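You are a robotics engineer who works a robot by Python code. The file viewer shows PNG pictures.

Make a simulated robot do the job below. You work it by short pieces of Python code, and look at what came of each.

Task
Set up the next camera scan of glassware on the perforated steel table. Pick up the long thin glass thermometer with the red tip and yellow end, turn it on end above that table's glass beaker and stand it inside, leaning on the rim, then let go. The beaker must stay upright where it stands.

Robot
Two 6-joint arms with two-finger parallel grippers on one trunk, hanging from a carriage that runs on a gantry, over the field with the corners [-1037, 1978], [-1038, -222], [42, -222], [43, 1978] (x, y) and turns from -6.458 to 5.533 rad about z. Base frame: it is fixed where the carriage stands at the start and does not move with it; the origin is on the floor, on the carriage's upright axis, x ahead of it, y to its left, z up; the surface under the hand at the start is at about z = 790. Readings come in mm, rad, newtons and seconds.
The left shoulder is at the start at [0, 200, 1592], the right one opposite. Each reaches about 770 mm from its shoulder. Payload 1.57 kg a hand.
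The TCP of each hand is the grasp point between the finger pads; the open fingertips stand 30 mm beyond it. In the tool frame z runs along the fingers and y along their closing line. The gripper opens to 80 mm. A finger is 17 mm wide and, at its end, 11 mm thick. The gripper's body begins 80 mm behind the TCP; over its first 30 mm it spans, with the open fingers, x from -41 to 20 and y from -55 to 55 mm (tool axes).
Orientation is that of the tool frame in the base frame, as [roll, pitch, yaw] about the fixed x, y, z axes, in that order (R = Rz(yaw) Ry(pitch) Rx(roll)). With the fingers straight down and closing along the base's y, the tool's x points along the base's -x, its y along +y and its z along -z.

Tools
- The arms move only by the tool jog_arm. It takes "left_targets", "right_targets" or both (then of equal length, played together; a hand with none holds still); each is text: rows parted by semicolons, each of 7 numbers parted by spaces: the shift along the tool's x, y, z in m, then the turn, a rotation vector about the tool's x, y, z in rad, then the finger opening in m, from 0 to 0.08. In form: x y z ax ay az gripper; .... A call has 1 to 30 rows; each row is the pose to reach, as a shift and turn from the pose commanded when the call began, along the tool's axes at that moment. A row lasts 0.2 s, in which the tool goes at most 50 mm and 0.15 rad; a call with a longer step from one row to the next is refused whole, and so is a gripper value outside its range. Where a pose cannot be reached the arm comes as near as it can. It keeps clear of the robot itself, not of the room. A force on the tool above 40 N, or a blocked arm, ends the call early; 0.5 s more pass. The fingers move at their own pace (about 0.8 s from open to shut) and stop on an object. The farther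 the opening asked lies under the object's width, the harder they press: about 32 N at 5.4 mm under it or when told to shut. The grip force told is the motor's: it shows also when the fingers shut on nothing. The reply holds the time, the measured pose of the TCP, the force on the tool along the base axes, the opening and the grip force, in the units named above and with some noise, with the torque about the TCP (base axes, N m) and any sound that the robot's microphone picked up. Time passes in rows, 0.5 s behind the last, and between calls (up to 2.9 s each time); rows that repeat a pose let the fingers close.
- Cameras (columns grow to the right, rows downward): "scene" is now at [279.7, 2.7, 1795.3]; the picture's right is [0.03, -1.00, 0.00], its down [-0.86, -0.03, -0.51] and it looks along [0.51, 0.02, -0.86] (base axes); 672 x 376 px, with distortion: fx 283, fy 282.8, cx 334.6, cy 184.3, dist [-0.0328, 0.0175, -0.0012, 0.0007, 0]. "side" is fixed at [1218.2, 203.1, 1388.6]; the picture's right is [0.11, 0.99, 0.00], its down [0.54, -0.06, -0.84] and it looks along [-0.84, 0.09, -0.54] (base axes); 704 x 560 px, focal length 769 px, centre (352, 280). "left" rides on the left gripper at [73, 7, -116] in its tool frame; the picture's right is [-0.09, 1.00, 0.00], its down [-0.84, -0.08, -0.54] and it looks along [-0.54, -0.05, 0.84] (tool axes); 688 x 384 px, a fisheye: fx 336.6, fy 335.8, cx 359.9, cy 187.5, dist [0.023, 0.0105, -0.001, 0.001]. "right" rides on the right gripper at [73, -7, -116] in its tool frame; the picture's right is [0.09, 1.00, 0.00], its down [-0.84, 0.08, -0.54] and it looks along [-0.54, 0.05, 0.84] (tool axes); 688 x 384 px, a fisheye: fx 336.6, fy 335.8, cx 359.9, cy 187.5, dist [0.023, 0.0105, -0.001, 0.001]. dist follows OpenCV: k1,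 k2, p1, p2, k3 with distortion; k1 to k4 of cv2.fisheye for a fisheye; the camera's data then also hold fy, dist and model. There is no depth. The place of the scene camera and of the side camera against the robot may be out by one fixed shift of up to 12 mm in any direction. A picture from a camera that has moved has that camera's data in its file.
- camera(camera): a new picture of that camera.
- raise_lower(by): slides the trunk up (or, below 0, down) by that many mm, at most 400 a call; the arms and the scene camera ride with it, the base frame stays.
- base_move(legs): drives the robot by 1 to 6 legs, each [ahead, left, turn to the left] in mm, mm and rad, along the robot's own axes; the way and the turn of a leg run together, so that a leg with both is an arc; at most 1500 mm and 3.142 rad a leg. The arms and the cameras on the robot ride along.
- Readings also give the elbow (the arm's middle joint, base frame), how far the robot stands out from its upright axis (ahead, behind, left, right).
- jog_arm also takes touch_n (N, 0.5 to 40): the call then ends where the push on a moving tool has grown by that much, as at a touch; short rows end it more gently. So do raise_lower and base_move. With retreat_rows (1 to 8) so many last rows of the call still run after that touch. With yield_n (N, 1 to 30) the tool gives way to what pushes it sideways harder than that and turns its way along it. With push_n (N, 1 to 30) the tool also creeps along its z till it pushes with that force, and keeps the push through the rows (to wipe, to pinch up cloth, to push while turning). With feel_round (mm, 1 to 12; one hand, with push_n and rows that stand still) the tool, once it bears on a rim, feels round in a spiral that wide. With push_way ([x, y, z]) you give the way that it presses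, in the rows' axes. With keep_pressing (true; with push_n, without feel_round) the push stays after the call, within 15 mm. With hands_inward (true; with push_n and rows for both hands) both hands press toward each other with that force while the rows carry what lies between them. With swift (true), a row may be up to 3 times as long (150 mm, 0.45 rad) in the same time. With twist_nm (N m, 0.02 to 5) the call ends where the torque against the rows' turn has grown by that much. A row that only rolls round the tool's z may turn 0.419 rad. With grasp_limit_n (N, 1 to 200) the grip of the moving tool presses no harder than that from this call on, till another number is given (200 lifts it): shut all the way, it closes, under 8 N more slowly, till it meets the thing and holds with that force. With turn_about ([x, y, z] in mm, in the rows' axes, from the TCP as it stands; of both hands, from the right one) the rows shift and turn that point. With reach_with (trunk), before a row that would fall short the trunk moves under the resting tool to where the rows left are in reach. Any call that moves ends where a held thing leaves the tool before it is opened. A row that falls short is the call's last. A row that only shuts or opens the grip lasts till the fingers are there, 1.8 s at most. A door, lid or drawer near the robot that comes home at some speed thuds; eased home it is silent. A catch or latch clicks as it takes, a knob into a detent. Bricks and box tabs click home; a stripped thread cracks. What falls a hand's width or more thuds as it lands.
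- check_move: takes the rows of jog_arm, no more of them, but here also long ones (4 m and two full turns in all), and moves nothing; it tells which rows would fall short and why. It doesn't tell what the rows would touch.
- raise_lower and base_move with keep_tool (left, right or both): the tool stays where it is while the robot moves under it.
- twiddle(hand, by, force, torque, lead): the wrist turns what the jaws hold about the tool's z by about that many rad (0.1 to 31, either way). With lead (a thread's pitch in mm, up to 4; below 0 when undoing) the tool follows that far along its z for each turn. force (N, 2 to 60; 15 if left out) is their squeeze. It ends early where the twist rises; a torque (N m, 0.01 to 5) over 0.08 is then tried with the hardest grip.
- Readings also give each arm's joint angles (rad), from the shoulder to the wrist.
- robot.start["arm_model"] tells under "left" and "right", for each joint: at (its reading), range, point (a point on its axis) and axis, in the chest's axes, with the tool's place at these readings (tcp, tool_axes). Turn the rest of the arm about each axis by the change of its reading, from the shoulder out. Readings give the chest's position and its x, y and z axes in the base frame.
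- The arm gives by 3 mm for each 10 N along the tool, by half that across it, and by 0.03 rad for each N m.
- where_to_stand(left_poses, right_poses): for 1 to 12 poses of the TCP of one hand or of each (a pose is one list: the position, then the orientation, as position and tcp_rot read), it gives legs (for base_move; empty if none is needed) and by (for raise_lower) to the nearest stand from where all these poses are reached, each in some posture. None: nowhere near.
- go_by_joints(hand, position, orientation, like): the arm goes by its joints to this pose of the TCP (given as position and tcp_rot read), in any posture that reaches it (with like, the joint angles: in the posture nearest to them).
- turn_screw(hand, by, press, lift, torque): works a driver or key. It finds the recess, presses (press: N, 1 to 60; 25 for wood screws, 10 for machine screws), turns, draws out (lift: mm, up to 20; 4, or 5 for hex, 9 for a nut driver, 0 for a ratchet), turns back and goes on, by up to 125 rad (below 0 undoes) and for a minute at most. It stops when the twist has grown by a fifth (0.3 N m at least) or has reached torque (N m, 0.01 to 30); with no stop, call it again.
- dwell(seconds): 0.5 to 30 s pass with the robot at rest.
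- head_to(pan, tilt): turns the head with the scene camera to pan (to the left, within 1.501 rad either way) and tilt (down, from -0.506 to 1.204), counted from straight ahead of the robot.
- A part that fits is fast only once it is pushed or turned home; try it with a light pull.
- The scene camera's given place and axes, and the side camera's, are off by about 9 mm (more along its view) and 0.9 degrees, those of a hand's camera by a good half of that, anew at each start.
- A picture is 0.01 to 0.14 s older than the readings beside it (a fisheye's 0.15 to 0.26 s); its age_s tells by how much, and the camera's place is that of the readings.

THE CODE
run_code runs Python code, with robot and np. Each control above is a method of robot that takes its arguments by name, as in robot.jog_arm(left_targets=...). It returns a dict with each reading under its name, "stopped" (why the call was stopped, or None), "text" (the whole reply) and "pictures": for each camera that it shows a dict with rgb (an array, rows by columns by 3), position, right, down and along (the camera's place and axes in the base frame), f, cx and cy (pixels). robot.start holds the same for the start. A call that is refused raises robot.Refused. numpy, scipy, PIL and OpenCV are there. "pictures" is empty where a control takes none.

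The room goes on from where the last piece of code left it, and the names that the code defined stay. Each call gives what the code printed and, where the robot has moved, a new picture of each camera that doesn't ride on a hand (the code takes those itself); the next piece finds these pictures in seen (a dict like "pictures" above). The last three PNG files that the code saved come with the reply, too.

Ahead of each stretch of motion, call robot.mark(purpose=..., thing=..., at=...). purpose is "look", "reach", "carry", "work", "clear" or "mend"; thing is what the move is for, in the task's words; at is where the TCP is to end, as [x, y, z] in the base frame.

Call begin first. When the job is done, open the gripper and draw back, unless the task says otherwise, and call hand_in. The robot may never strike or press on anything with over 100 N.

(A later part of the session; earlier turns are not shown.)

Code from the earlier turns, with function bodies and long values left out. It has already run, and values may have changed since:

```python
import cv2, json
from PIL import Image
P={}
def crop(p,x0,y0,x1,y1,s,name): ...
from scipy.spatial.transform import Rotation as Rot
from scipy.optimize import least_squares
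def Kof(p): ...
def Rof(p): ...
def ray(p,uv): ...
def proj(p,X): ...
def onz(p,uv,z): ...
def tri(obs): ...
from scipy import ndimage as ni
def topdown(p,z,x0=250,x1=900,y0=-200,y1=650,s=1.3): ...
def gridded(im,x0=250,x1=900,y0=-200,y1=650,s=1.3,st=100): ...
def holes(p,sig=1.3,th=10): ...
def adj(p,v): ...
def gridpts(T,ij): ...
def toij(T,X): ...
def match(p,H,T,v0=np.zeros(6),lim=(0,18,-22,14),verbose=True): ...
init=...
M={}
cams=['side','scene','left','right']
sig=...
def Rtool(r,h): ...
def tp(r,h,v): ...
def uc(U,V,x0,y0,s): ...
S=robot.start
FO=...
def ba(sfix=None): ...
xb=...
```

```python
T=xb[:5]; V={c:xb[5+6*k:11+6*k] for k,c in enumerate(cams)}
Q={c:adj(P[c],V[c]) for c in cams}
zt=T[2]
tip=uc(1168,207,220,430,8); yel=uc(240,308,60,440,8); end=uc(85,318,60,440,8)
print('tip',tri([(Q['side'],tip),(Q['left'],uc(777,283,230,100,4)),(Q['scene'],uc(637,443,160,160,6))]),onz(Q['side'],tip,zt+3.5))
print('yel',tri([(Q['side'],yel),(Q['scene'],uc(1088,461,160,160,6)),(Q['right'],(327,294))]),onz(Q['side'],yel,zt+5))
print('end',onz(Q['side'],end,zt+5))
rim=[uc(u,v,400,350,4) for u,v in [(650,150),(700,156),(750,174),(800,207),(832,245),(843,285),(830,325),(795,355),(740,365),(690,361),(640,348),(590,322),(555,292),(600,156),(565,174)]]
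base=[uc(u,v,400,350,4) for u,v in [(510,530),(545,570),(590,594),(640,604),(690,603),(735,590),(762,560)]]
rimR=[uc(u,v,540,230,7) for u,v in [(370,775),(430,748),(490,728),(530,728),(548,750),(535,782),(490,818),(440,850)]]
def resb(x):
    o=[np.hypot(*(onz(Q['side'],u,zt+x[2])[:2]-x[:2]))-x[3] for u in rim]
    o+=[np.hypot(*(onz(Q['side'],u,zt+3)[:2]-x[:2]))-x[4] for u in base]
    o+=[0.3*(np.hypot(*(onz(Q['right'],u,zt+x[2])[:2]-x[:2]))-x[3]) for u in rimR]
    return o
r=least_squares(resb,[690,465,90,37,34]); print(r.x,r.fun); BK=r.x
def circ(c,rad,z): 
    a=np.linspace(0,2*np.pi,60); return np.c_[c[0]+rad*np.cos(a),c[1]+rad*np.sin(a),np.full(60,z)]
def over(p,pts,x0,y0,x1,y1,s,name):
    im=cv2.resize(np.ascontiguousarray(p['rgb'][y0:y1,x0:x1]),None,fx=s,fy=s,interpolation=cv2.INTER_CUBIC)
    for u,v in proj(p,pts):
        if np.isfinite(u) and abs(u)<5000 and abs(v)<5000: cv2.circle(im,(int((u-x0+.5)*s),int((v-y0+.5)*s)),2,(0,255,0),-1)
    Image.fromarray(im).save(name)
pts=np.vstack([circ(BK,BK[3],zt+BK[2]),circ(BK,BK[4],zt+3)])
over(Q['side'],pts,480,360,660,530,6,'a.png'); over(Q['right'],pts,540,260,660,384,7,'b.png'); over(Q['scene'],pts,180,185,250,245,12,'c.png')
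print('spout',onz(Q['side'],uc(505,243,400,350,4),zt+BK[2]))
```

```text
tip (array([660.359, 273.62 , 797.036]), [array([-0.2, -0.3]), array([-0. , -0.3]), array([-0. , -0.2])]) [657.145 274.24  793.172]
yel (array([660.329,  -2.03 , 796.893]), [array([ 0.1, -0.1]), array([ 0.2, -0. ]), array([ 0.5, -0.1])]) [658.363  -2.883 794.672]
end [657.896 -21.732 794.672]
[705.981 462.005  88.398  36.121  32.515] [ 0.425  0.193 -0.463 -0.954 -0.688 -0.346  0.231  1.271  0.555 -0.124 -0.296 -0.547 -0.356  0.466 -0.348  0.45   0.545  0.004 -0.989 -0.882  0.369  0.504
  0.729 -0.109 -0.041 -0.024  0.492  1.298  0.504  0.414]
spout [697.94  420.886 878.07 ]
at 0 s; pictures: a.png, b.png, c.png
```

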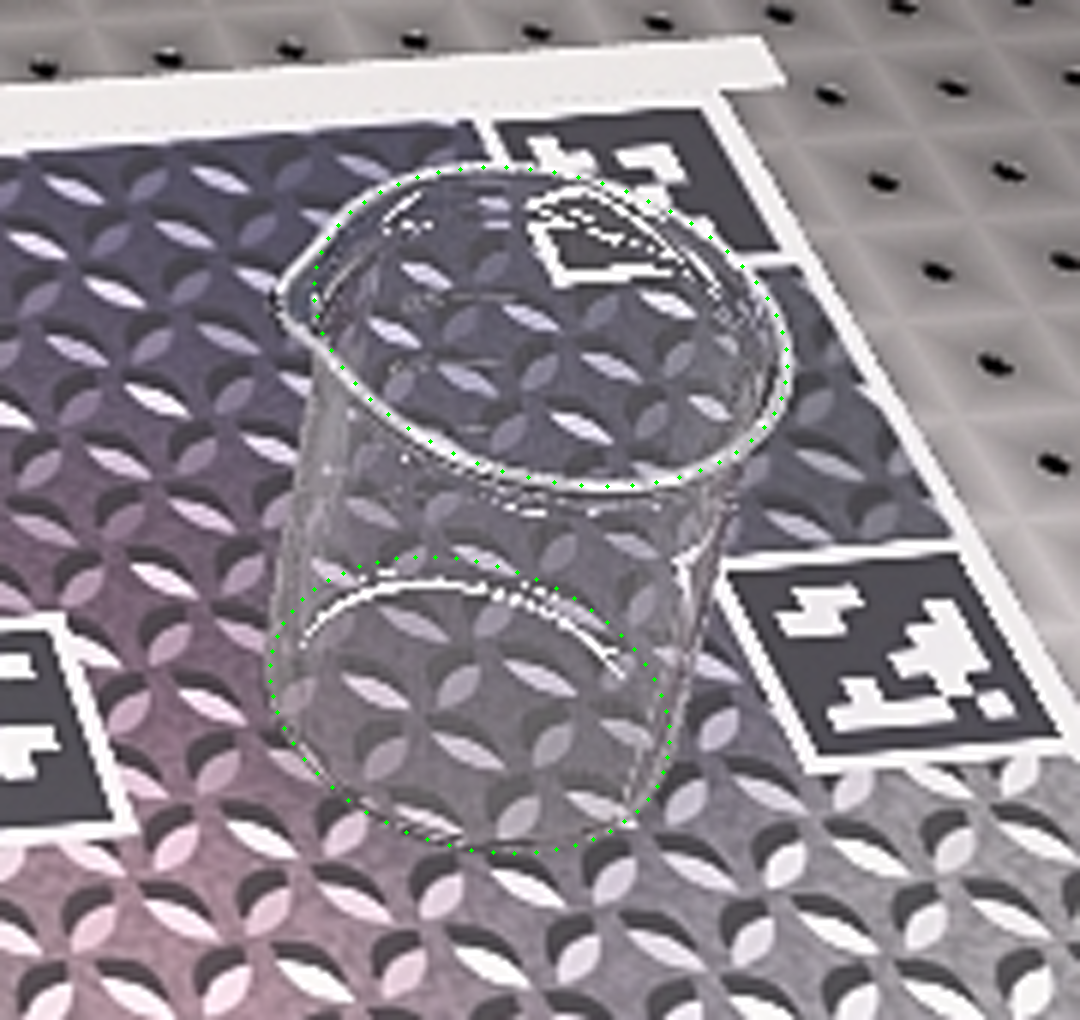

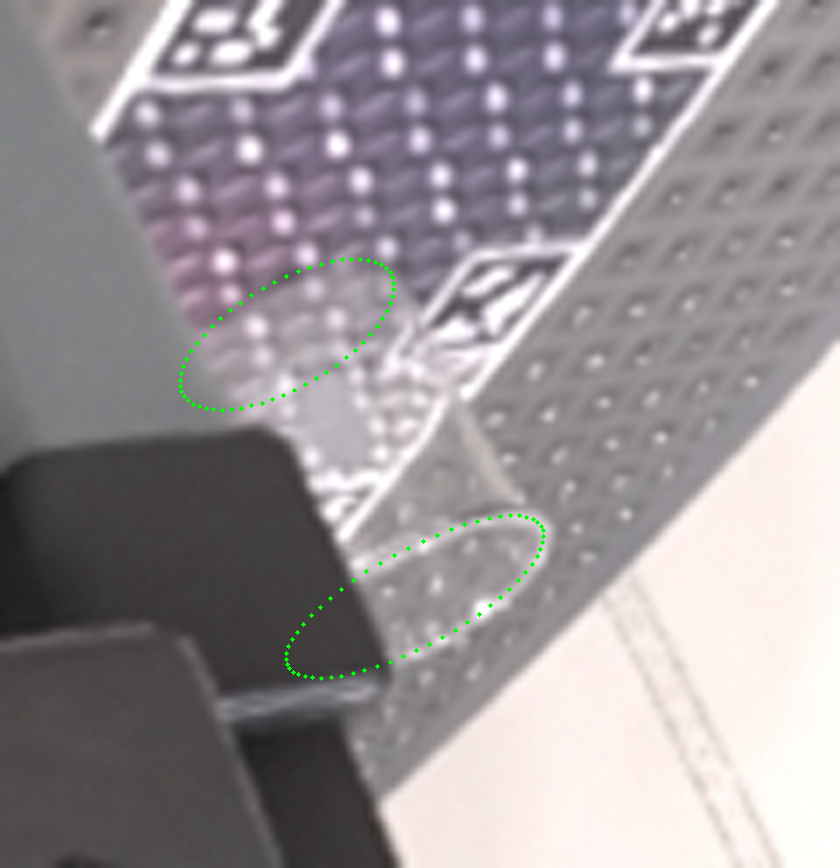

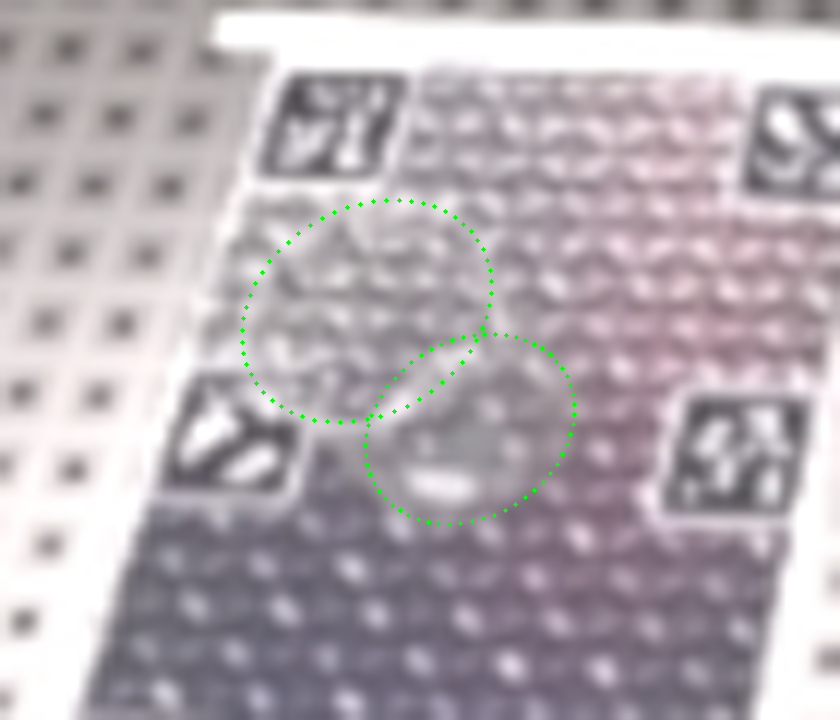

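```python
AM=robot.start['arm_model']; JI=[0,1,3,4,5,6]
def fk(h,q,full=False):
    m=AM[h]; R=np.eye(3); t=np.zeros(3); pts=[]; axs=[]
    for k,j in enumerate(JI):
        a=np.array(m['axis'][j],float); a/=np.linalg.norm(a); p=np.array(m['point'][j],float)
        pts.append(R@p+t); axs.append(R@a)
        Rj=cv2.Rodrigues(a*(q[k]-m['at'][j]))[0]
        t=R@(p-Rj@p)+t; R=R@Rj
    pos=R@np.array(m['tcp'])+t; Rt=R@np.array(m['tool_axes']).T
    return (pos,Rt,np.array(pts),np.array(axs)) if full else (pos,Rt)
def Rz(a): return Rot.from_rotvec([0,0,a]).as_matrix()
RNG=np.array(AM['right']['range'])[JI]
def ik(h,st,pos,R,q0,n=40):
    Rb=Rz(st[3]); pc=Rb.T@(np.array(pos)-st[:3]); Rc=Rb.T@R; q=np.array(q0,float)
    for i in range(n):
        p,Rt,pts,axs=fk(h,q,True)
        e=np.r_[(pc-p)/300,Rot.from_matrix(Rc@Rt.T).as_rotvec()]
        if np.linalg.norm(e)<1e-4: break
        J=np.vstack([np.cross(axs,p-pts).T/300,axs.T])
        dq=J.T@np.linalg.solve(J@J.T+1e-3*np.eye(6),e); q+=dq*min(1,0.4/np.abs(dq).max())
    return q,np.linalg.norm(e),(pts@Rb.T+st[:3])
TIP=np.array([660.3,273.6,795.5]); 
def graspR(al):
    x=np.array([0,-np.cos(al),-np.sin(al)]); z=np.array([0,np.sin(al),-np.cos(al)]); return np.c_[x,np.cross(z,x),z]
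def plan(al,gam,lam,Lg=175,th=np.radians(33)):
    Rg=graspR(al); g=TIP-np.array([0,Lg,0]); 
    pg=g-Rg[:,2]*28
    tipT=Rg.T@(TIP-pg)
    Rv=Rz(gam+np.pi/2)@Rot.from_rotvec([-np.pi/2,0,0]).as_matrix()@Rg
    l=np.array([np.cos(lam),np.sin(lam),0]); c=np.array([BK[0],BK[1],zt])
    Rl=Rot.from_rotvec(np.cross([0,0,1],l)*th).as_matrix()@Rv
    return [(pg,Rg),(pg+[0,0,80],Rg),(c+[0,0,120]-Rv@tipT,Rv),(c+[0,0,40]-Rv@tipT,Rv),(c+[0,0,4]-l*27-Rl@tipT,Rl)]
def show(h,st,poses,q0):
    q=np.array(q0); prev=None
    for p,R in poses:
        if prev is not None:
            rv=Rot.from_matrix(R@prev[1].T).as_rotvec()
            for s in np.linspace(0,1,8)[1:-1]: q,e,pts=ik(h,st,prev[0]+(p-prev[0])*s,Rot.from_rotvec(rv*s).as_matrix()@prev[1],q)
        q,e,pts=ik(h,st,p,R,q); prev=(p,R)
        print(p.round(0),q.round(2),'err %.3f'%e,'marg %.2f'%np.minimum(q-RNG[:,0],RNG[:,1]-q).min(),'elb',pts[2].round(0),'wr',pts[4].round(0))
d=np.radians
for q4 in [2.5,-2.5]:
    print(fk('right',[0,0.8,0.8,q4,1.4,0]))
ps=plan(d(30),d(80),d(0))
print(robot.where_to_stand(right_poses=[list(p)+list(Rot.from_matrix(R).as_euler('xyz')) for p,R in ps])['text'])
print(robot.where_to_stand(left_poses=[list(p)+list(Rot.from_matrix(R).as_euler('xyz')) for p,R in ps])['text'])
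```

```text
(array([ 520.033, -332.241, -390.038]), array([[ 0.981, -0.017,  0.193],
       [ 0.102, -0.801, -0.59 ],
       [ 0.165,  0.598, -0.784]]))
(array([ 520.045,  -66.857, -389.998]), array([[ 0.981,  0.017,  0.193],
       [-0.102, -0.801,  0.59 ],
       [ 0.165, -0.598, -0.784]]))
legs: None
by: None
legs: None
by: None
at 0 s; pictures: scene, side
```

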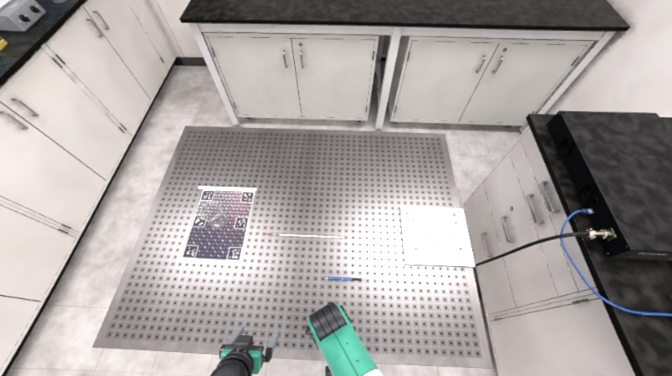

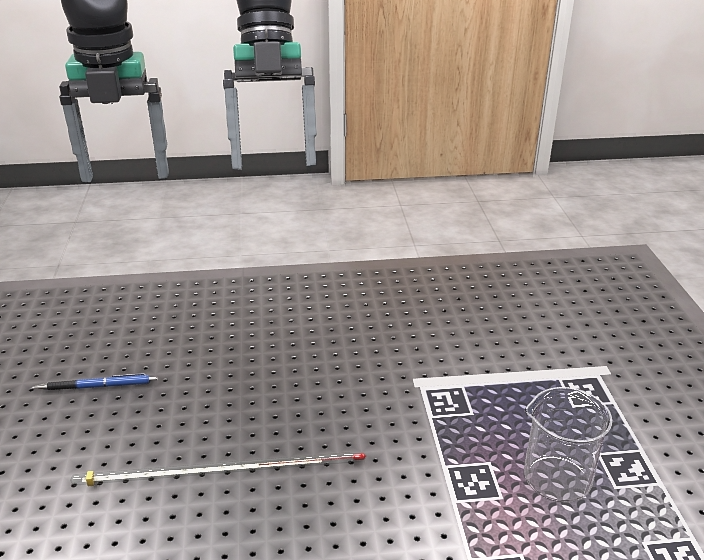

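```python
def plan(al,gam,lam,Lg=175,th=np.radians(33),flip=False):
    Rg=graspR(al)@(Rz(np.pi) if flip else np.eye(3)); g=TIP-np.array([0,Lg,0]); 
    pg=g-Rg[:,2]*28
    tipT=Rg.T@(TIP-pg)
    Rv=Rz(gam+np.pi/2)@Rot.from_rotvec([-np.pi/2,0,0]).as_matrix()@Rg
    l=np.array([np.cos(lam),np.sin(lam),0]); c=np.array([BK[0],BK[1],zt])
    Rl=Rot.from_rotvec(np.cross([0,0,1],l)*th).as_matrix()@Rv
    return [(pg,Rg),(pg+[0,0,80],Rg),(c+[0,0,120]-Rv@tipT,Rv),(c+[0,0,60]-Rv@tipT,Rv),(c+[0,0,4]-l*27-Rl@tipT,Rl)]
# analytic IK
_,_,p0,a0=fk('right',np.zeros(6),True); print(p0,a0,fk('right',np.zeros(6)))
_,_,p0l,a0l=fk('left',np.zeros(6),True); print(p0l,a0l)
```

```text
[[   0.    -199.6     95.2  ]
 [   0.    -199.6      0.   ]
 [  33.429 -199.526 -302.91 ]
 [   0.023 -199.55  -378.129]
 [   0.021 -199.574 -538.041]
 [   0.009 -199.574 -608.041]] [[ 0.  0. -1.]
 [-0. -1.  0.]
 [-0. -1. -0.]
 [ 0. -0. -1.]
 [-0. -1. -0.]
 [-0.  0. -1.]] (array([  -0.013, -199.585, -763.041]), array([[-1.,  0., -0.],
       [-0.,  1.,  0.],
       [ 0.,  0., -1.]]))
[[   0.     199.6     95.2  ]
 [   0.     199.6      0.   ]
 [  33.348  199.603 -302.85 ]
 [  -0.137  199.571 -378.159]
 [  -0.159  199.594 -537.965]
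 [  -0.149  199.568 -607.958]] [[ 0.  0.  1.]
 [-0. -1.  0.]
 [-0. -1.  0.]
 [ 0. -0.  1.]
 [-0. -1. -0.]
 [ 0. -0.  1.]]
at 0 s; pictures: none, as the robot has not moved
```

```python
L1=np.hypot(33.4,302.9); L2=np.hypot(33.4,235.1); d1=np.arctan2(33.4,302.9); d2=np.arctan2(33.4,235.1)
def Ry(a): c,s=np.cos(a),np.sin(a); return np.array([[c,0,s],[0,1,0],[-s,0,c]])
def Rz(a): c,s=np.cos(a),np.sin(a); return np.array([[c,-s,0],[s,c,0],[0,0,1]])
R0=np.diag([-1.,1,-1])
def aik(h,st,pos,R,s5=1):
    sg=-1 if h=='right' else 1
    Rb=Rz(st[3]); sh=np.array(st[:3])+Rb@np.array([0,sg*199.6,0]); wc=np.array(pos)-R[:,2]*225
    w=Rb.T@(wc-sh); yaw=np.arctan2(w[1],w[0]); r=np.hypot(w[0],w[1]); D=np.linalg.norm(w); Dc=min(D,L1+L2-1e-6)
    a=np.arccos((L1**2+Dc**2-L2**2)/(2*L1*Dc)); b=np.pi-np.arccos((L1**2+L2**2-Dc**2)/(2*L1*L2))
    up=np.arctan2(r,-w[2])-a; q2=up-d1; q3=b+d1+d2
    Mx=(Rz(yaw)@Ry(-(q2+q3))).T@Rb.T@R@R0.T   # = Rz(A) Ry(-q5) Rz(C)
    B=-s5*np.arccos(np.clip(Mx[2,2],-1,1)); sb=np.sign(B)
    A=np.arctan2(Mx[1,2]*sb,Mx[0,2]*sb); C=np.arctan2(Mx[2,1]*sb,-Mx[2,0]*sb)
    elb=sh+Rb@Rz(yaw)@np.array([L1*np.sin(up),0,-L1*np.cos(up)])
    return np.array([sg*yaw,q2,q3,sg*A,-B,sg*C]),D,elb,wc
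q,D,e,w=aik('right',[0,0,0,0],*fk('right',[0.3,0.8,0.8,-2.5,1.4,0.7])); print(q)
q,D,e,w=aik('left',[0,0,0,0],*fk('left',[0.3,0.8,0.8,-2.5,1.4,0.7])); print(q)
def show(h,st,poses,s5=1):
    for p,R in poses:
        q,D,e,w=aik(h,st,p,R,s5)
        print(p.round(0),q.round(2),'D %.0f'%D,'marg %.2f'%np.minimum(q-RNG[:,0],RNG[:,1]-q).min(),'elb',e.round(0),'wr',w.round(0))
from scipy.optimize import differential_evolution
import time
def cost(x,h,al,flip):
    y0,z,phi,gam,lam=x; st=[38,y0,z,phi]; c=0; qs=[]
    for p,R in plan(al,gam,lam,flip=flip):
        q,D,e,w=aik(h,st,p,R); qs.append(q)
        c+=max(0,D-525)*0.2+20*np.maximum(0,0.18-np.minimum(q-RNG[:,0],RNG[:,1]-q)).sum()+20*max(0,0.4-q[4])+0.2*max(0,900-min(e[2],w[2]))
    return c+np.linalg.norm(np.diff(qs,axis=0),axis=1).sum()+0.3*abs(phi)+abs(y0)/1000+(1591-z)/1000
t0=time.time()
for h in ['right','left']:
  for al in [20,30]:
    r=differential_evolution(cost,[(-200,700),(1100,1591),(0,1.8) if h=='right' else (-1.8,0),(-3.2,3.2),(-3.2,3.2)],args=(h,d(al),False),maxiter=60,popsize=10,seed=1,polish=False)
    x=r.x; print(h,al,r.fun,x[:2],np.degrees(x[2:]),time.time()-t0); show(h,[38,x[0],x[1],x[2]],plan(d(al),x[3],x[4]))
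```

```text
[ 0.3    0.801  0.799 -2.5    1.4    0.7  ]
[ 0.3  0.8  0.8 -2.5  1.4  0.7]
right 20 9.016469720117781 [ 114.638 1312.223] [ 65.448  66.444 151.599] 0.6919651031494141
[660.  89. 822.] [ 1.19  0.66  0.8  -2.79  1.48  1.49] D 522 marg 0.07 elb [ 431.   22. 1093.] wr [ 660.   12. 1033.]
[660.  89. 902.] [ 1.19  0.63  1.19 -2.78  1.82  1.62] D 484 marg 0.08 elb [ 425.   23. 1087.] wr [ 660.   12. 1113.]
[ 695.  438. 1094.] [ 0.65  0.69  1.33 -2.4   1.02 -0.71] D 467 marg 0.46 elb [ 412.  136. 1100.] wr [ 611.  244. 1171.]
[ 695.  438. 1034.] [ 0.65  0.64  1.16 -2.29  0.87 -0.9 ] D 489 marg 0.58 elb [ 403.  131. 1090.] wr [ 611.  244. 1111.]
[630. 473. 950.] [ 0.39  0.43  1.16 -2.66  0.41 -1.12] D 488 marg 0.20 elb [ 334.  139. 1051.] wr [ 507.  301. 1024.]
right 30 4.804695384282824 [  86.667 1304.247] [ 71.32   67.314 173.635] 1.6967597007751465
[660.  85. 820.] [ 1.36  0.64  0.78 -2.62  1.5   1.4 ] D 524 marg 0.24 elb [ 434.   -1. 1082.] wr [ 660.  -28. 1015.]
[660.  85. 900.] [ 1.36  0.6   1.19 -2.6   1.83  1.59] D 484 marg 0.18 elb [ 425.   -0. 1074.] wr [ 660.  -28. 1095.]
[ 697.  440. 1099.] [ 0.7   0.81  1.31 -2.57  1.22 -0.57] D 470 marg 0.30 elb [ 434.  147. 1118.] wr [ 621.  260. 1211.]
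[ 697.  440. 1039.] [ 0.7   0.73  1.19 -2.52  1.07 -0.69] D 485 marg 0.35 elb [ 422.  140. 1102.] wr [ 621.  260. 1151.]
[622. 448. 948.] [ 0.49  0.33  1.31 -2.68  0.41 -1.06] D 469 marg 0.18 elb [ 322.  112. 1029.] wr [ 495.  274. 1013.]
left 20 9.080674507678903 [-102.411 1289.214] [-55.218  69.136 157.327] 2.503234386444092
[660.  89. 822.] [ 0.97  0.73  0.76  2.79  1.49 -1.54] D 525 marg 0.07 elb [ 429.   12. 1086.] wr [ 660.   12. 1033.]
[660.  89. 902.] [ 0.97  0.71  1.13  2.78  1.83 -1.67] D 491 marg 0.08 elb [ 425.   12. 1082.] wr [ 660.   12. 1113.]
[ 697.  437. 1094.] [1.46 0.84 1.13 2.34 1.02 0.78] D 492 marg 0.41 elb [ 419.  130. 1112.] wr [ 621.  240. 1171.]
[ 697.  437. 1034.] [1.46 0.8  0.95 2.22 0.88 0.98] D 510 marg 0.41 elb [ 413.  126. 1102.] wr [ 621.  240. 1111.]
[629. 466. 949.] [1.68 0.52 1.09 2.47 0.44 1.32] D 496 marg 0.18 elb [ 336.  129. 1042.] wr [ 514.  285. 1017.]
left 30 4.916029069036611 [-142.07  1260.885] [ -52.726   66.782 -182.298] 3.722590923309326
[660.  85. 820.] [ 0.91  0.75  0.76  2.62  1.53 -1.53] D 525 marg 0.24 elb [ 428.  -25. 1062.] wr [ 660.  -28. 1015.]
[660.  85. 900.] [ 0.91  0.74  1.12  2.6   1.83 -1.71] D 492 marg 0.18 elb [ 425.  -24. 1059.] wr [ 660.  -28. 1095.]
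[ 696.  440. 1099.] [1.51 1.06 0.94 2.58 1.11 0.59] D 511 marg 0.28 elb [ 430.  135. 1142.] wr [ 620.  261. 1211.]
[ 696.  440. 1039.] [1.51 0.99 0.83 2.53 0.96 0.7 ] D 520 marg 0.34 elb [ 423.  130. 1124.] wr [ 620.  261. 1151.]
[622. 443. 947.] [1.69 0.51 1.17 2.67 0.4  1.04] D 487 marg 0.18 elb [ 324.  101. 1012.] wr [ 495.  266. 1004.]
at 0 s; pictures: none, as the robot has not moved
```

```python
for st in [[38,90,1305,d(75)],[38,100,1300,d(78)]]:
  for gam in [70,78]:
    ps=plan(d(27),d(gam),d(gam+90),Lg=170); p,R=ps[-1]; ps.append((p-R[:,2]*120+[0,0,30],R))
    print(st,gam); show('right',st,ps)
print(robot.where_to_stand(right_poses=[list(p)+list(Rot.from_matrix(R).as_euler('xyz')) for p,R in ps])['text'])
```

```text
[38, 90, 1305, np.float64(1.3089969389957472)] 70
[660.  91. 820.] [ 1.42  0.61  0.86 -2.67  1.54  1.43] D 517 marg 0.19 elb [ 431.   15. 1076.] wr [ 660.  -11. 1021.]
[660.  91. 900.] [ 1.42  0.59  1.24 -2.65  1.86  1.59] D 478 marg 0.15 elb [ 426.   16. 1072.] wr [ 660.  -11. 1101.]
[ 697.  439. 1092.] [ 0.82  0.75  1.35 -2.45  1.22 -0.67] D 464 marg 0.41 elb [ 434.  147. 1106.] wr [ 629.  250. 1195.]
[ 697.  439. 1032.] [ 0.82  0.68  1.21 -2.39  1.07 -0.81] D 482 marg 0.47 elb [ 423.  140. 1091.] wr [ 629.  250. 1135.]
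[629. 463. 947.] [ 0.56  0.37  1.34 -2.78  0.56 -1.02] D 465 marg 0.09 elb [ 334.  133. 1034.] wr [ 508.  294. 1033.]
[ 565.  373. 1023.] [ 0.65  0.07  2.09 -2.82  1.02 -0.91] D 334 marg 0.04 elb [ 275.   73. 1005.] wr [ 444.  204. 1108.]
[38, 90, 1305, np.float64(1.3089969389957472)] 78
[660.  91. 820.] [ 1.42  0.61  0.86 -2.67  1.54  1.43] D 517 marg 0.19 elb [ 431.   15. 1076.] wr [ 660.  -11. 1021.]
[660.  91. 900.] [ 1.42  0.59  1.24 -2.65  1.86  1.59] D 478 marg 0.15 elb [ 426.   16. 1072.] wr [ 660.  -11. 1101.]
[ 701.  438. 1092.] [ 0.87  0.83  1.17 -2.31  1.27 -0.86] D 487 marg 0.56 elb [ 454.  144. 1126.] wr [ 659.  242. 1195.]
[ 701.  438. 1032.] [ 0.87  0.78  1.01 -2.24  1.13 -1.03] D 504 marg 0.62 elb [ 445.  140. 1114.] wr [ 659.  242. 1135.]
[630. 453. 947.] [ 0.66  0.38  1.32 -2.46  0.67 -1.38] D 468 marg 0.41 elb [ 345.  125. 1036.] wr [ 534.  268. 1033.]
[ 579.  354. 1023.] [ 0.83  0.12  2.03 -2.52  1.13 -1.19] D 345 marg 0.35 elb [ 292.   70. 1008.] wr [ 483.  170. 1108.]
[38, 100, 1300, np.float64(1.361356816555577)] 70
[660.  91. 820.] [ 1.52  0.61  0.89 -2.68  1.58  1.4 ] D 515 marg 0.19 elb [ 431.   26. 1071.] wr [ 660.  -11. 1021.]
[660.  91. 900.] [ 1.52  0.6   1.26 -2.65  1.89  1.56] D 476 marg 0.11 elb [ 428.   27. 1068.] wr [ 660.  -11. 1101.]
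[ 697.  439. 1092.] [ 0.91  0.72  1.43 -2.44  1.28 -0.65] D 452 marg 0.43 elb [ 435.  156. 1094.] wr [ 629.  250. 1195.]
[ 697.  439. 1032.] [ 0.91  0.65  1.31 -2.39  1.13 -0.8 ] D 470 marg 0.48 elb [ 421.  150. 1078.] wr [ 629.  250. 1135.]
[629. 463. 947.] [ 0.65  0.31  1.44 -2.75  0.62 -1.05] D 450 marg 0.11 elb [ 328.  140. 1022.] wr [ 508.  294. 1033.]
[ 565.  373. 1023.] [ 0.76  0.04  2.15 -2.77  1.06 -0.95] D 320 marg 0.09 elb [271.  84. 999.] wr [ 444.  204. 1108.]
[38, 100, 1300, np.float64(1.361356816555577)] 78
[660.  91. 820.] [ 1.52  0.61  0.89 -2.68  1.58  1.4 ] D 515 marg 0.19 elb [ 431.   26. 1071.] wr [ 660.  -11. 1021.]
[660.  91. 900.] [ 1.52  0.6   1.26 -2.65  1.89  1.56] D 476 marg 0.11 elb [ 428.   27. 1068.] wr [ 660.  -11. 1101.]
[ 701.  438. 1092.] [ 0.96  0.8   1.26 -2.29  1.33 -0.83] D 475 marg 0.57 elb [ 454.  153. 1113.] wr [ 659.  242. 1195.]
[ 701.  438. 1032.] [ 0.96  0.74  1.12 -2.25  1.2  -0.99] D 492 marg 0.62 elb [ 443.  149. 1099.] wr [ 659.  242. 1135.]
[630. 453. 947.] [ 0.75  0.33  1.42 -2.45  0.74 -1.37] D 454 marg 0.41 elb [ 339.  132. 1024.] wr [ 534.  268. 1033.]
[ 579.  354. 1023.] [ 0.94  0.09  2.09 -2.47  1.18 -1.21] D 334 marg 0.39 elb [ 289.   83. 1001.] wr [ 483.  170. 1108.]
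legs: None
by: None
at 0 s; pictures: scene, side
```

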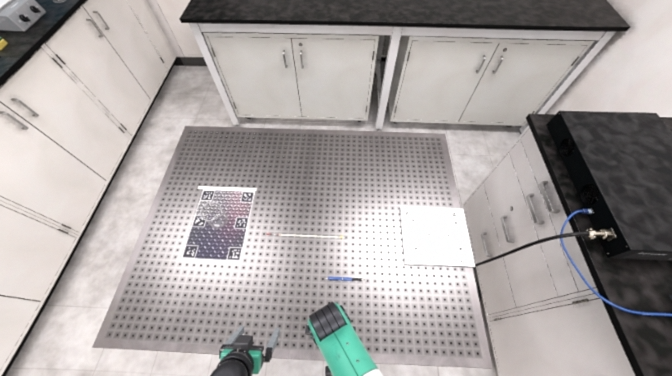

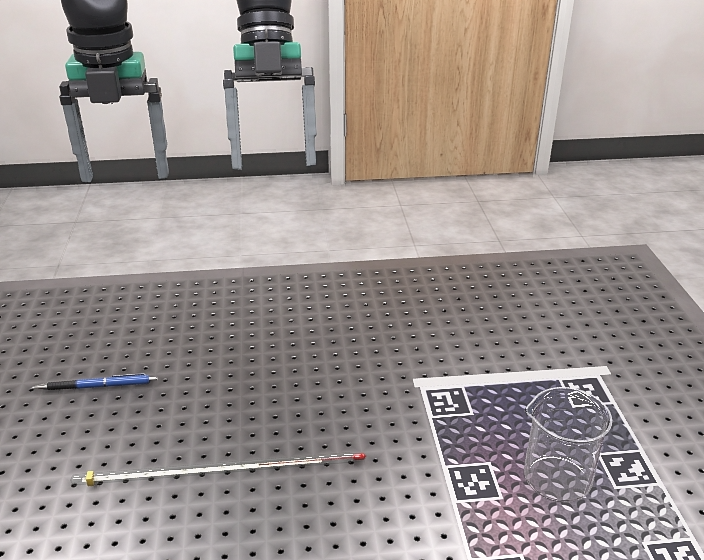

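```python
ST=[38,90,1305,d(75)]
ps=plan(d(27),d(76),d(166),Lg=170)
def eul(R): return [float(a) for a in Rot.from_matrix(R).as_euler('xyz')]
def rows(p0,R0_,poses,g):
    if np.isscalar(g): g=[g]*len(poses)
    out=[]
    for (p,R),gg in zip(poses,g):
        s=R0_.T@(np.array(p)-p0)/1000; a=Rot.from_matrix(R0_.T@R).as_rotvec()
        out.append(' '.join('%.5f'%v for v in [*s,*a,gg]))
    return '; '.join(out)
for i in [0,2,4]:
    p,R=ps[i]
    print(i,robot.where_to_stand(right_poses=[[float(v) for v in p]+eul(R)])['text'].replace('\n',' '))
    pc=Rz(-ST[3])@(p-ST[:3])+np.array(S['chest position']); Rc=Rz(-ST[3])@R
    print('  ',robot.where_to_stand(right_poses=[[float(v) for v in pc]+eul(Rc)])['text'].replace('\n',' '))
    print('  ',robot.check_move(right_targets=rows(np.array(S['right_position']),Rtool(S,'right'),[(pc,Rc)],0.08))['text'])
```

```text
0 legs: None by: None
   legs: None by: None
   right hand would fall short: row 1 (row 1: joint 3 at its end (1 is at the shoulder); short by 645.0 mm and 0.541 rad; another posture of the arm reaches the last pose; with reach_with the robot looks for a place from which the rows are in reach)
2 legs: [[39.0, 150.2, 0.0], [0.0, 0.0, 1.571]] by: -300.0
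   legs: [[0.0, -75.0, 0.0]] by: 0.0
   right hand would fall short: row 1 (row 1: joint 3 at its end (1 is at the shoulder); short by 697.0 mm and 3.107 rad; another posture of the arm reaches the last pose; with reach_with the robot looks for a place from which the rows are in reach)
4 legs: [[39.1, 300.2, 0.0], [0.0, 0.0, 0.524]] by: -500.0
   legs: [] by: -100.0
   right hand would fall short: row 1 (row 1: joint 3 at its end (1 is at the shoulder); short by 567.0 mm and 2.81 rad; another posture of the arm reaches the last pose; with reach_with the robot looks for a place from which the rows are in reach)
at 0 s; pictures: scene, side
```

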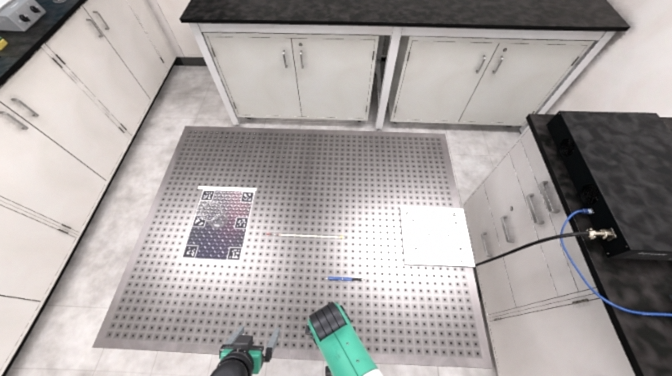

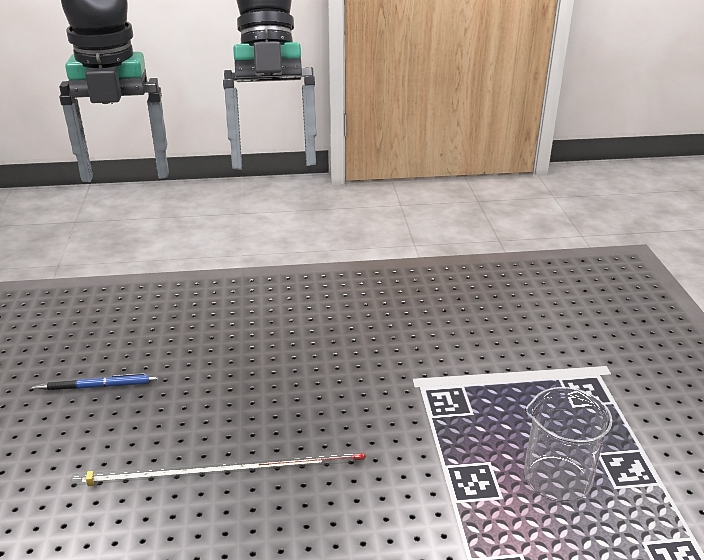

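```python
for al in [20,27,32,38,45]:
    ps=plan(d(al),d(76),d(166),Lg=170)
    for i in [0,1]:
        p,R=ps[i]
        pc=Rz(-ST[3])@(p-ST[:3])+np.array(S['chest position']); Rc=Rz(-ST[3])@R
        t=robot.check_move(right_targets=rows(np.array(S['right_position']),Rtool(S,'right'),[(pc,Rc)],0.08))['text']
        print(al,i,aik('right',ST,p,R)[0].round(2),robot.where_to_stand(right_poses=[[float(v) for v in p]+eul(R)])['text'].replace('\n',' '),'|',t.split('rad;')[-1][:60])
```

```text
20 0 [ 1.36  0.59  0.96 -2.79  1.57  1.52] legs: [[39.0, 225.2, 0.0], [0.0, 0.0, 1.047]] by: -400.0 |  another posture of the arm reaches the last pose; with reac
20 1 [ 1.36  0.59  1.3  -2.77  1.88  1.64] legs: [[39.0, 225.2, 0.0], [0.0, 0.0, 1.047]] by: -300.0 |  another posture of the arm reaches the last pose; with reac
27 0 [ 1.42  0.61  0.86 -2.67  1.54  1.43] legs: None by: None |  another posture of the arm reaches the last pose; with reac
27 1 [ 1.42  0.59  1.24 -2.65  1.86  1.59] legs: None by: None |  another posture of the arm reaches the last pose; with reac
32 0 [ 1.47  0.65  0.75 -2.59  1.51  1.35] legs: None by: None |  another posture of the arm reaches the last pose; with reac
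32 1 [ 1.47  0.6   1.18 -2.57  1.83  1.55] legs: None by: None |  another posture of the arm reaches the last pose; with reac
38 0 [ 1.52  0.73  0.52 -2.49  1.44  1.21] legs: [[38.9, 75.2, 0.0], [0.0, 0.0, 1.571]] by: -400.0 |  another posture of the arm reaches the last pose; with reac
38 1 [ 1.52  0.61  1.09 -2.47  1.8   1.49] legs: [[38.9, 75.2, 0.0], [0.0, 0.0, 1.571]] by: -300.0 |  another posture of the arm reaches the last pose; with reac
45 0 [ 1.57  0.82  0.25 -2.37  1.39  1.04] legs: [[38.9, 0.2, 0.0], [0.0, 0.0, 1.571]] by: -400.0 |  the last pose is in reach with the trunk moved by -100.0 mm
45 1 [ 1.57  0.64  0.95 -2.37  1.77  1.4 ] legs: [[0.0, 0.0, 1.571]] by: -400.0 |  another posture of the arm reaches the last pose; with reac
at 0 s; pictures: scene, side
```

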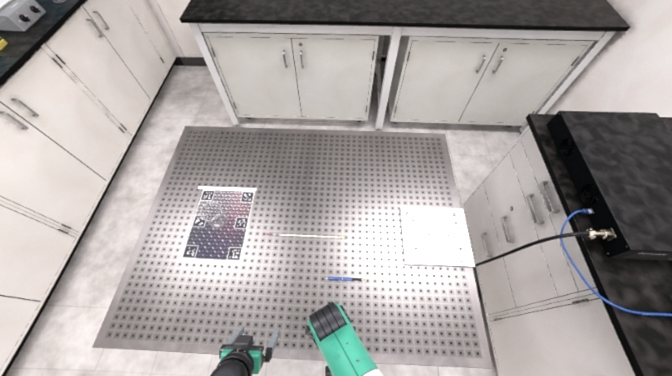

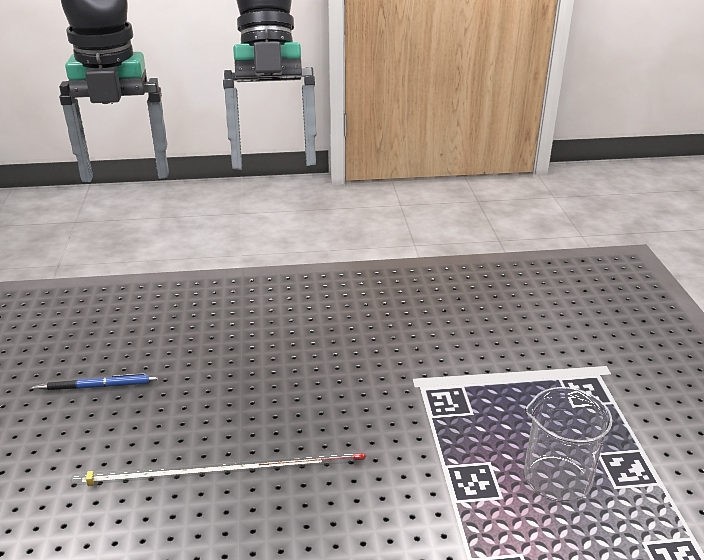

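```python
AL=d(27); LG=170
ps=plan(AL,d(76),d(166),Lg=LG)
x0,y0,h0=S['robot x, y, heading']; phi=d(75)-h0
dv=(Rz(-h0)@np.array([37-x0,90-y0,0]))[:2]
A=np.array([[np.sin(phi),-(1-np.cos(phi))],[1-np.cos(phi),np.sin(phi)]])/phi
leg=np.linalg.solve(A,dv); print(leg,phi)
robot.mark(purpose='reach',thing='glass thermometer',at=[float(v) for v in ps[0][0]])
r=robot.base_move(legs=[[float(leg[0]),float(leg[1]),float(phi)]]); print(r['text'])
```

```text
[88.419 52.005] 1.313996938995747
t: 3.7
left_position: [-77.9, 449.0, 999.3]
left_tcp_rot: [-3.141, 0.5, -1.82]
left_ft_force: [0.8, 0.4, 0.0]
left_wrist_torque: [-0.02, -0.03, -0.02]
left_gripper_width: 79.8
left_finger_force: 0.0
left_joint angles: [0.0, -0.133, 0.0, 1.457, 0.0, -0.824, 0.0]
left_elbow: [-157.0, 132.9, 1285.6]
right_position: [103.7, 417.3, 1000.1]
right_tcp_rot: [-3.141, -0.002, -1.821]
right_ft_force: [0.1, -0.3, -1.0]
right_wrist_torque: [-0.01, 0.03, 0.01]
right_gripper_width: 80.0
right_finger_force: 0.1
right_joint angles: [-0.572, 0.726, 0.0, 0.234, 0.0, -0.96, 0.572]
right_elbow: [157.0, 253.3, 1388.3]
trunk travel left (down, up): [-591.0, 45.0]
robot x, y, heading: [35.7, 88.9, 1.319]
stands out: [386.0, 94.0, 263.0, 287.0]
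chest position: [35.3, 88.0, 1591.6]
chest axes: [[0.2475, 0.9689, 0.0], [-0.9689, 0.2475, 0.0], [0.0, 0.0001, 1.0]]
head pan, tilt: [0.033, 1.04]
at 4 s; pictures: scene, side
```

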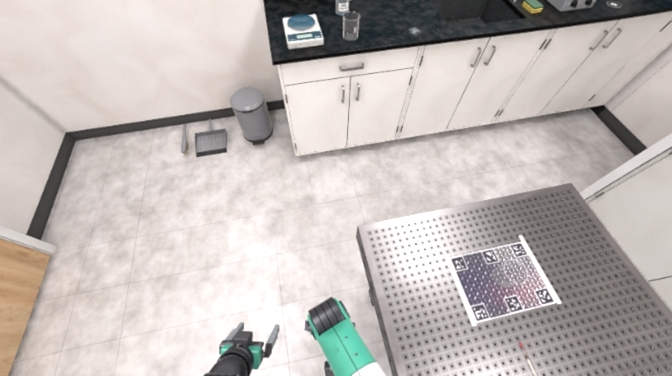

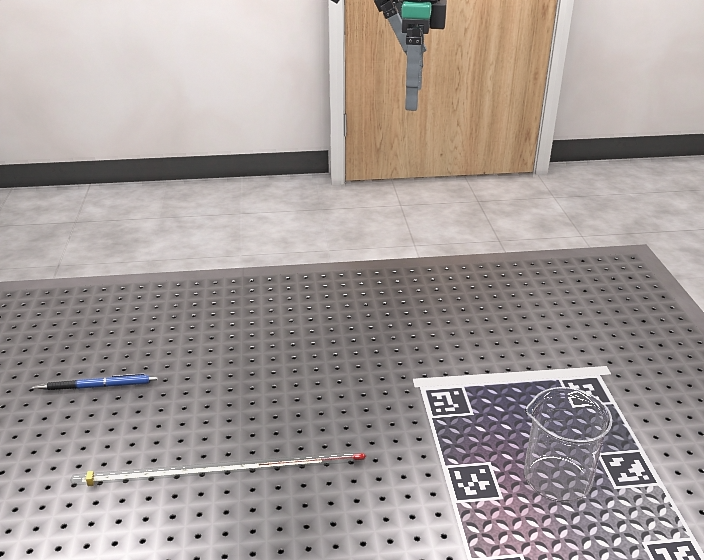

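```python
LOG=[]
def snap(r):
    pr=robot.camera(camera='right')['pictures']['right']; s=robot.camera(camera='side')['pictures']['side']
    LOG.append((r,pr,s)); return pr,s
snap(r)
ST=[35.5,88.5,1305,1.32]
pg,Rg=ps[0]; pre=pg+[0,0,45]; DZ=1591.4-1305
q=aik('right',ST,pre,Rg)[0]; print(q)
robot.mark(purpose='reach',thing='glass thermometer',at=[float(v) for v in pre])
r=robot.go_by_joints(hand='right',position=[float(v) for v in pre+[0,0,DZ]],orientation=eul(Rg),like=[float(v) for v in [q[0],q[1],0,q[2],q[3],q[4],q[5]]]); print(r['text'])
pr,s=snap(r); crop(pr,0,0,688,384,2,'a.png')
```

```text
[ 1.436  0.593  1.091 -2.668  1.724  1.519]
t: 8.3
left_position: [-77.9, 449.0, 999.3]
left_tcp_rot: [-3.141, 0.5, -1.82]
left_ft_force: [0.7, 0.2, 1.0]
left_wrist_torque: [0.0, -0.04, 0.01]
left_gripper_width: 79.8
left_finger_force: 0.1
left_joint angles: [0.0, -0.133, 0.0, 1.457, 0.0, -0.824, 0.0]
left_elbow: [-159.9, 131.8, 1286.6]
right_position: [660.7, 90.5, 1152.0]
right_tcp_rot: [3.14, 0.475, -1.574]
right_ft_force: [0.0, -0.7, 1.2]
right_wrist_torque: [0.0, 0.0, 0.0]
right_gripper_width: 80.0
right_finger_force: 0.1
right_joint angles: [1.438, 0.595, 0.0, 1.084, -2.665, 1.723, 1.517]
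right_elbow: [422.7, 16.6, 1360.2]
trunk travel left (down, up): [-591.0, 45.0]
robot x, y, heading: [35.7, 89.0, 1.319]
stands out: [343.0, 94.0, 263.0, 674.0]
chest position: [35.4, 88.1, 1591.8]
chest axes: [[0.2474, 0.9689, 0.0], [-0.9689, 0.2474, 0.0], [0.0, 0.0, 1.0]]
head pan, tilt: [0.033, 1.04]
at 8 s; pictures: scene, side, a.png
```

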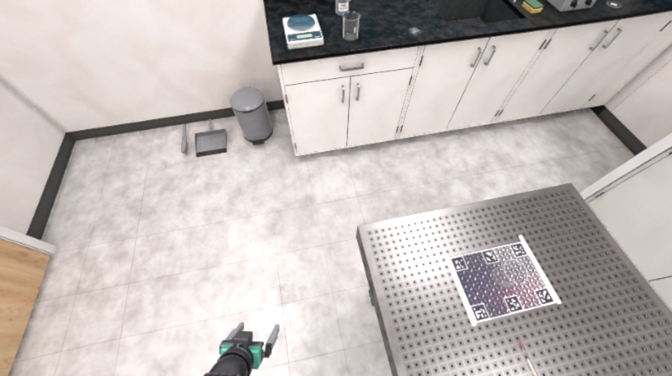

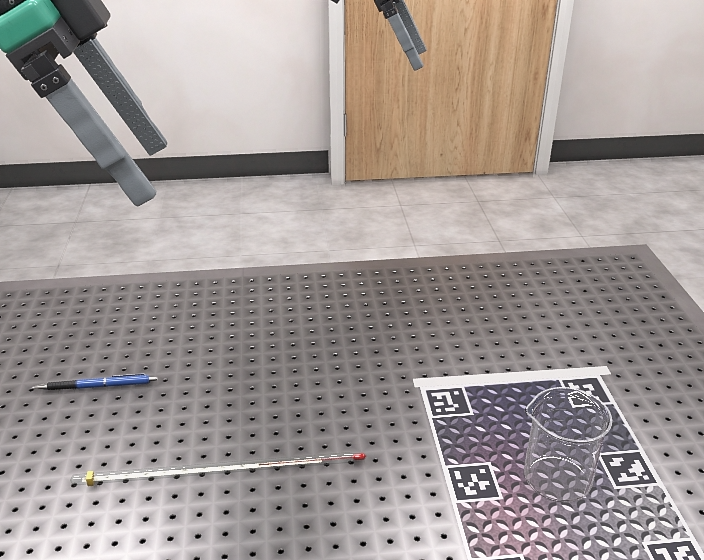

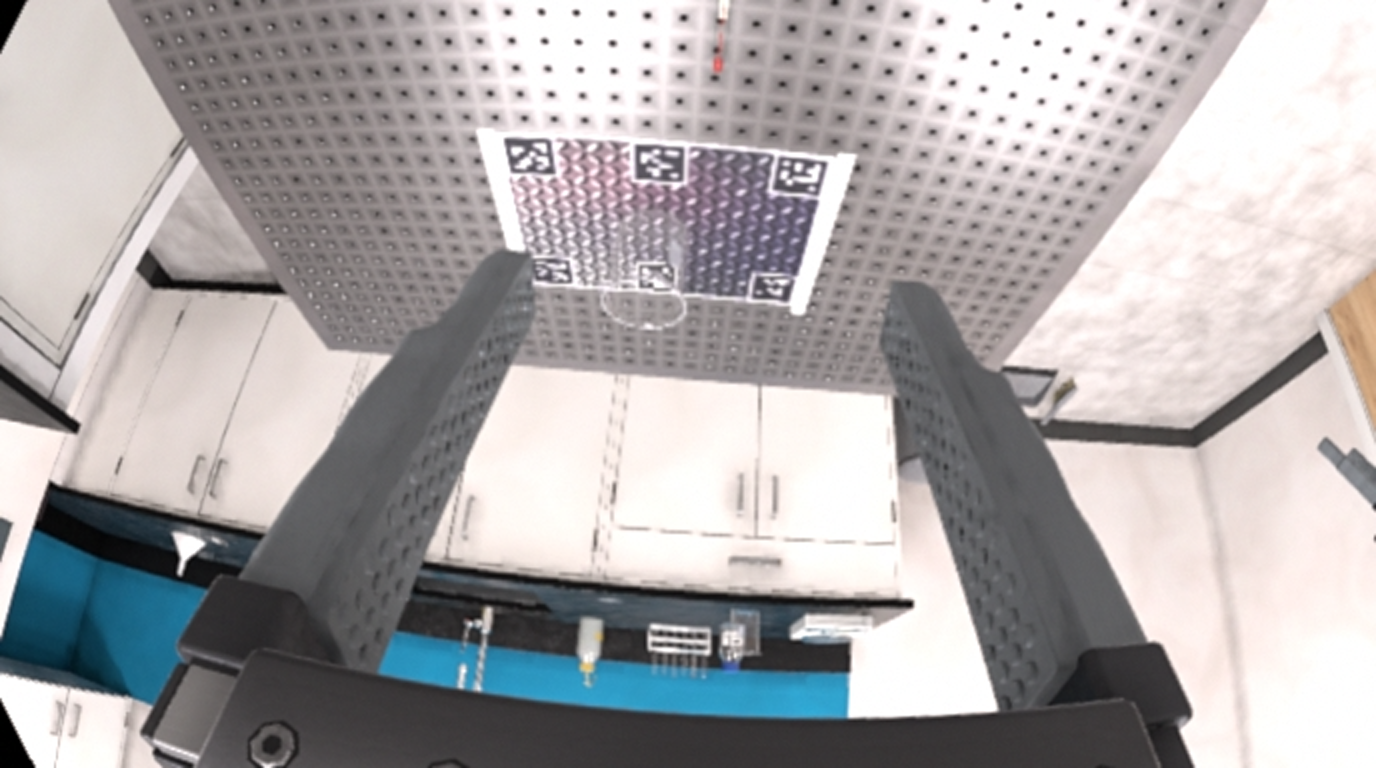

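```python
robot.mark(purpose='reach',thing='glass thermometer',at=[float(v) for v in pre])
r=robot.raise_lower(by=-287); print(r['text'])
pr,s=snap(r); crop(pr,0,0,688,384,2,'a.png'); crop(s,100,330,300,500,6,'b.png'); crop(LOG[1][2],90,110,200,220,8,'c.png')
```

```text
t: 12.3
left_position: [-78.1, 448.1, 712.5]
left_tcp_rot: [-3.141, 0.5, -1.82]
left_ft_force: [0.4, -0.3, -0.1]
left_wrist_torque: [0.0, 0.02, 0.01]
left_gripper_width: 79.8
left_finger_force: 0.1
left_joint angles: [0.0, -0.134, 0.0, 1.461, 0.0, -0.826, 0.0]
left_elbow: [-158.8, 132.9, 998.9]
right_position: [660.0, 91.4, 865.5]
right_tcp_rot: [3.14, 0.473, -1.574]
right_ft_force: [-0.4, 0.8, -0.7]
right_wrist_torque: [-0.01, 0.01, 0.01]
right_gripper_width: 80.0
right_finger_force: 0.1
right_joint angles: [1.438, 0.593, 0.0, 1.091, -2.665, 1.726, 1.52]
right_elbow: [422.0, 17.2, 1072.3]
trunk travel left (down, up): [-304.0, 332.0]
robot x, y, heading: [35.7, 89.0, 1.319]
stands out: [342.0, 94.0, 263.0, 673.0]
chest position: [35.9, 88.9, 1304.8]
chest axes: [[0.2474, 0.9689, 0.0], [-0.9689, 0.2474, 0.0], [0.0, 0.0, 1.0]]
head pan, tilt: [0.033, 1.04]
at 12 s; pictures: scene, side, a.png, b.png, c.png
```

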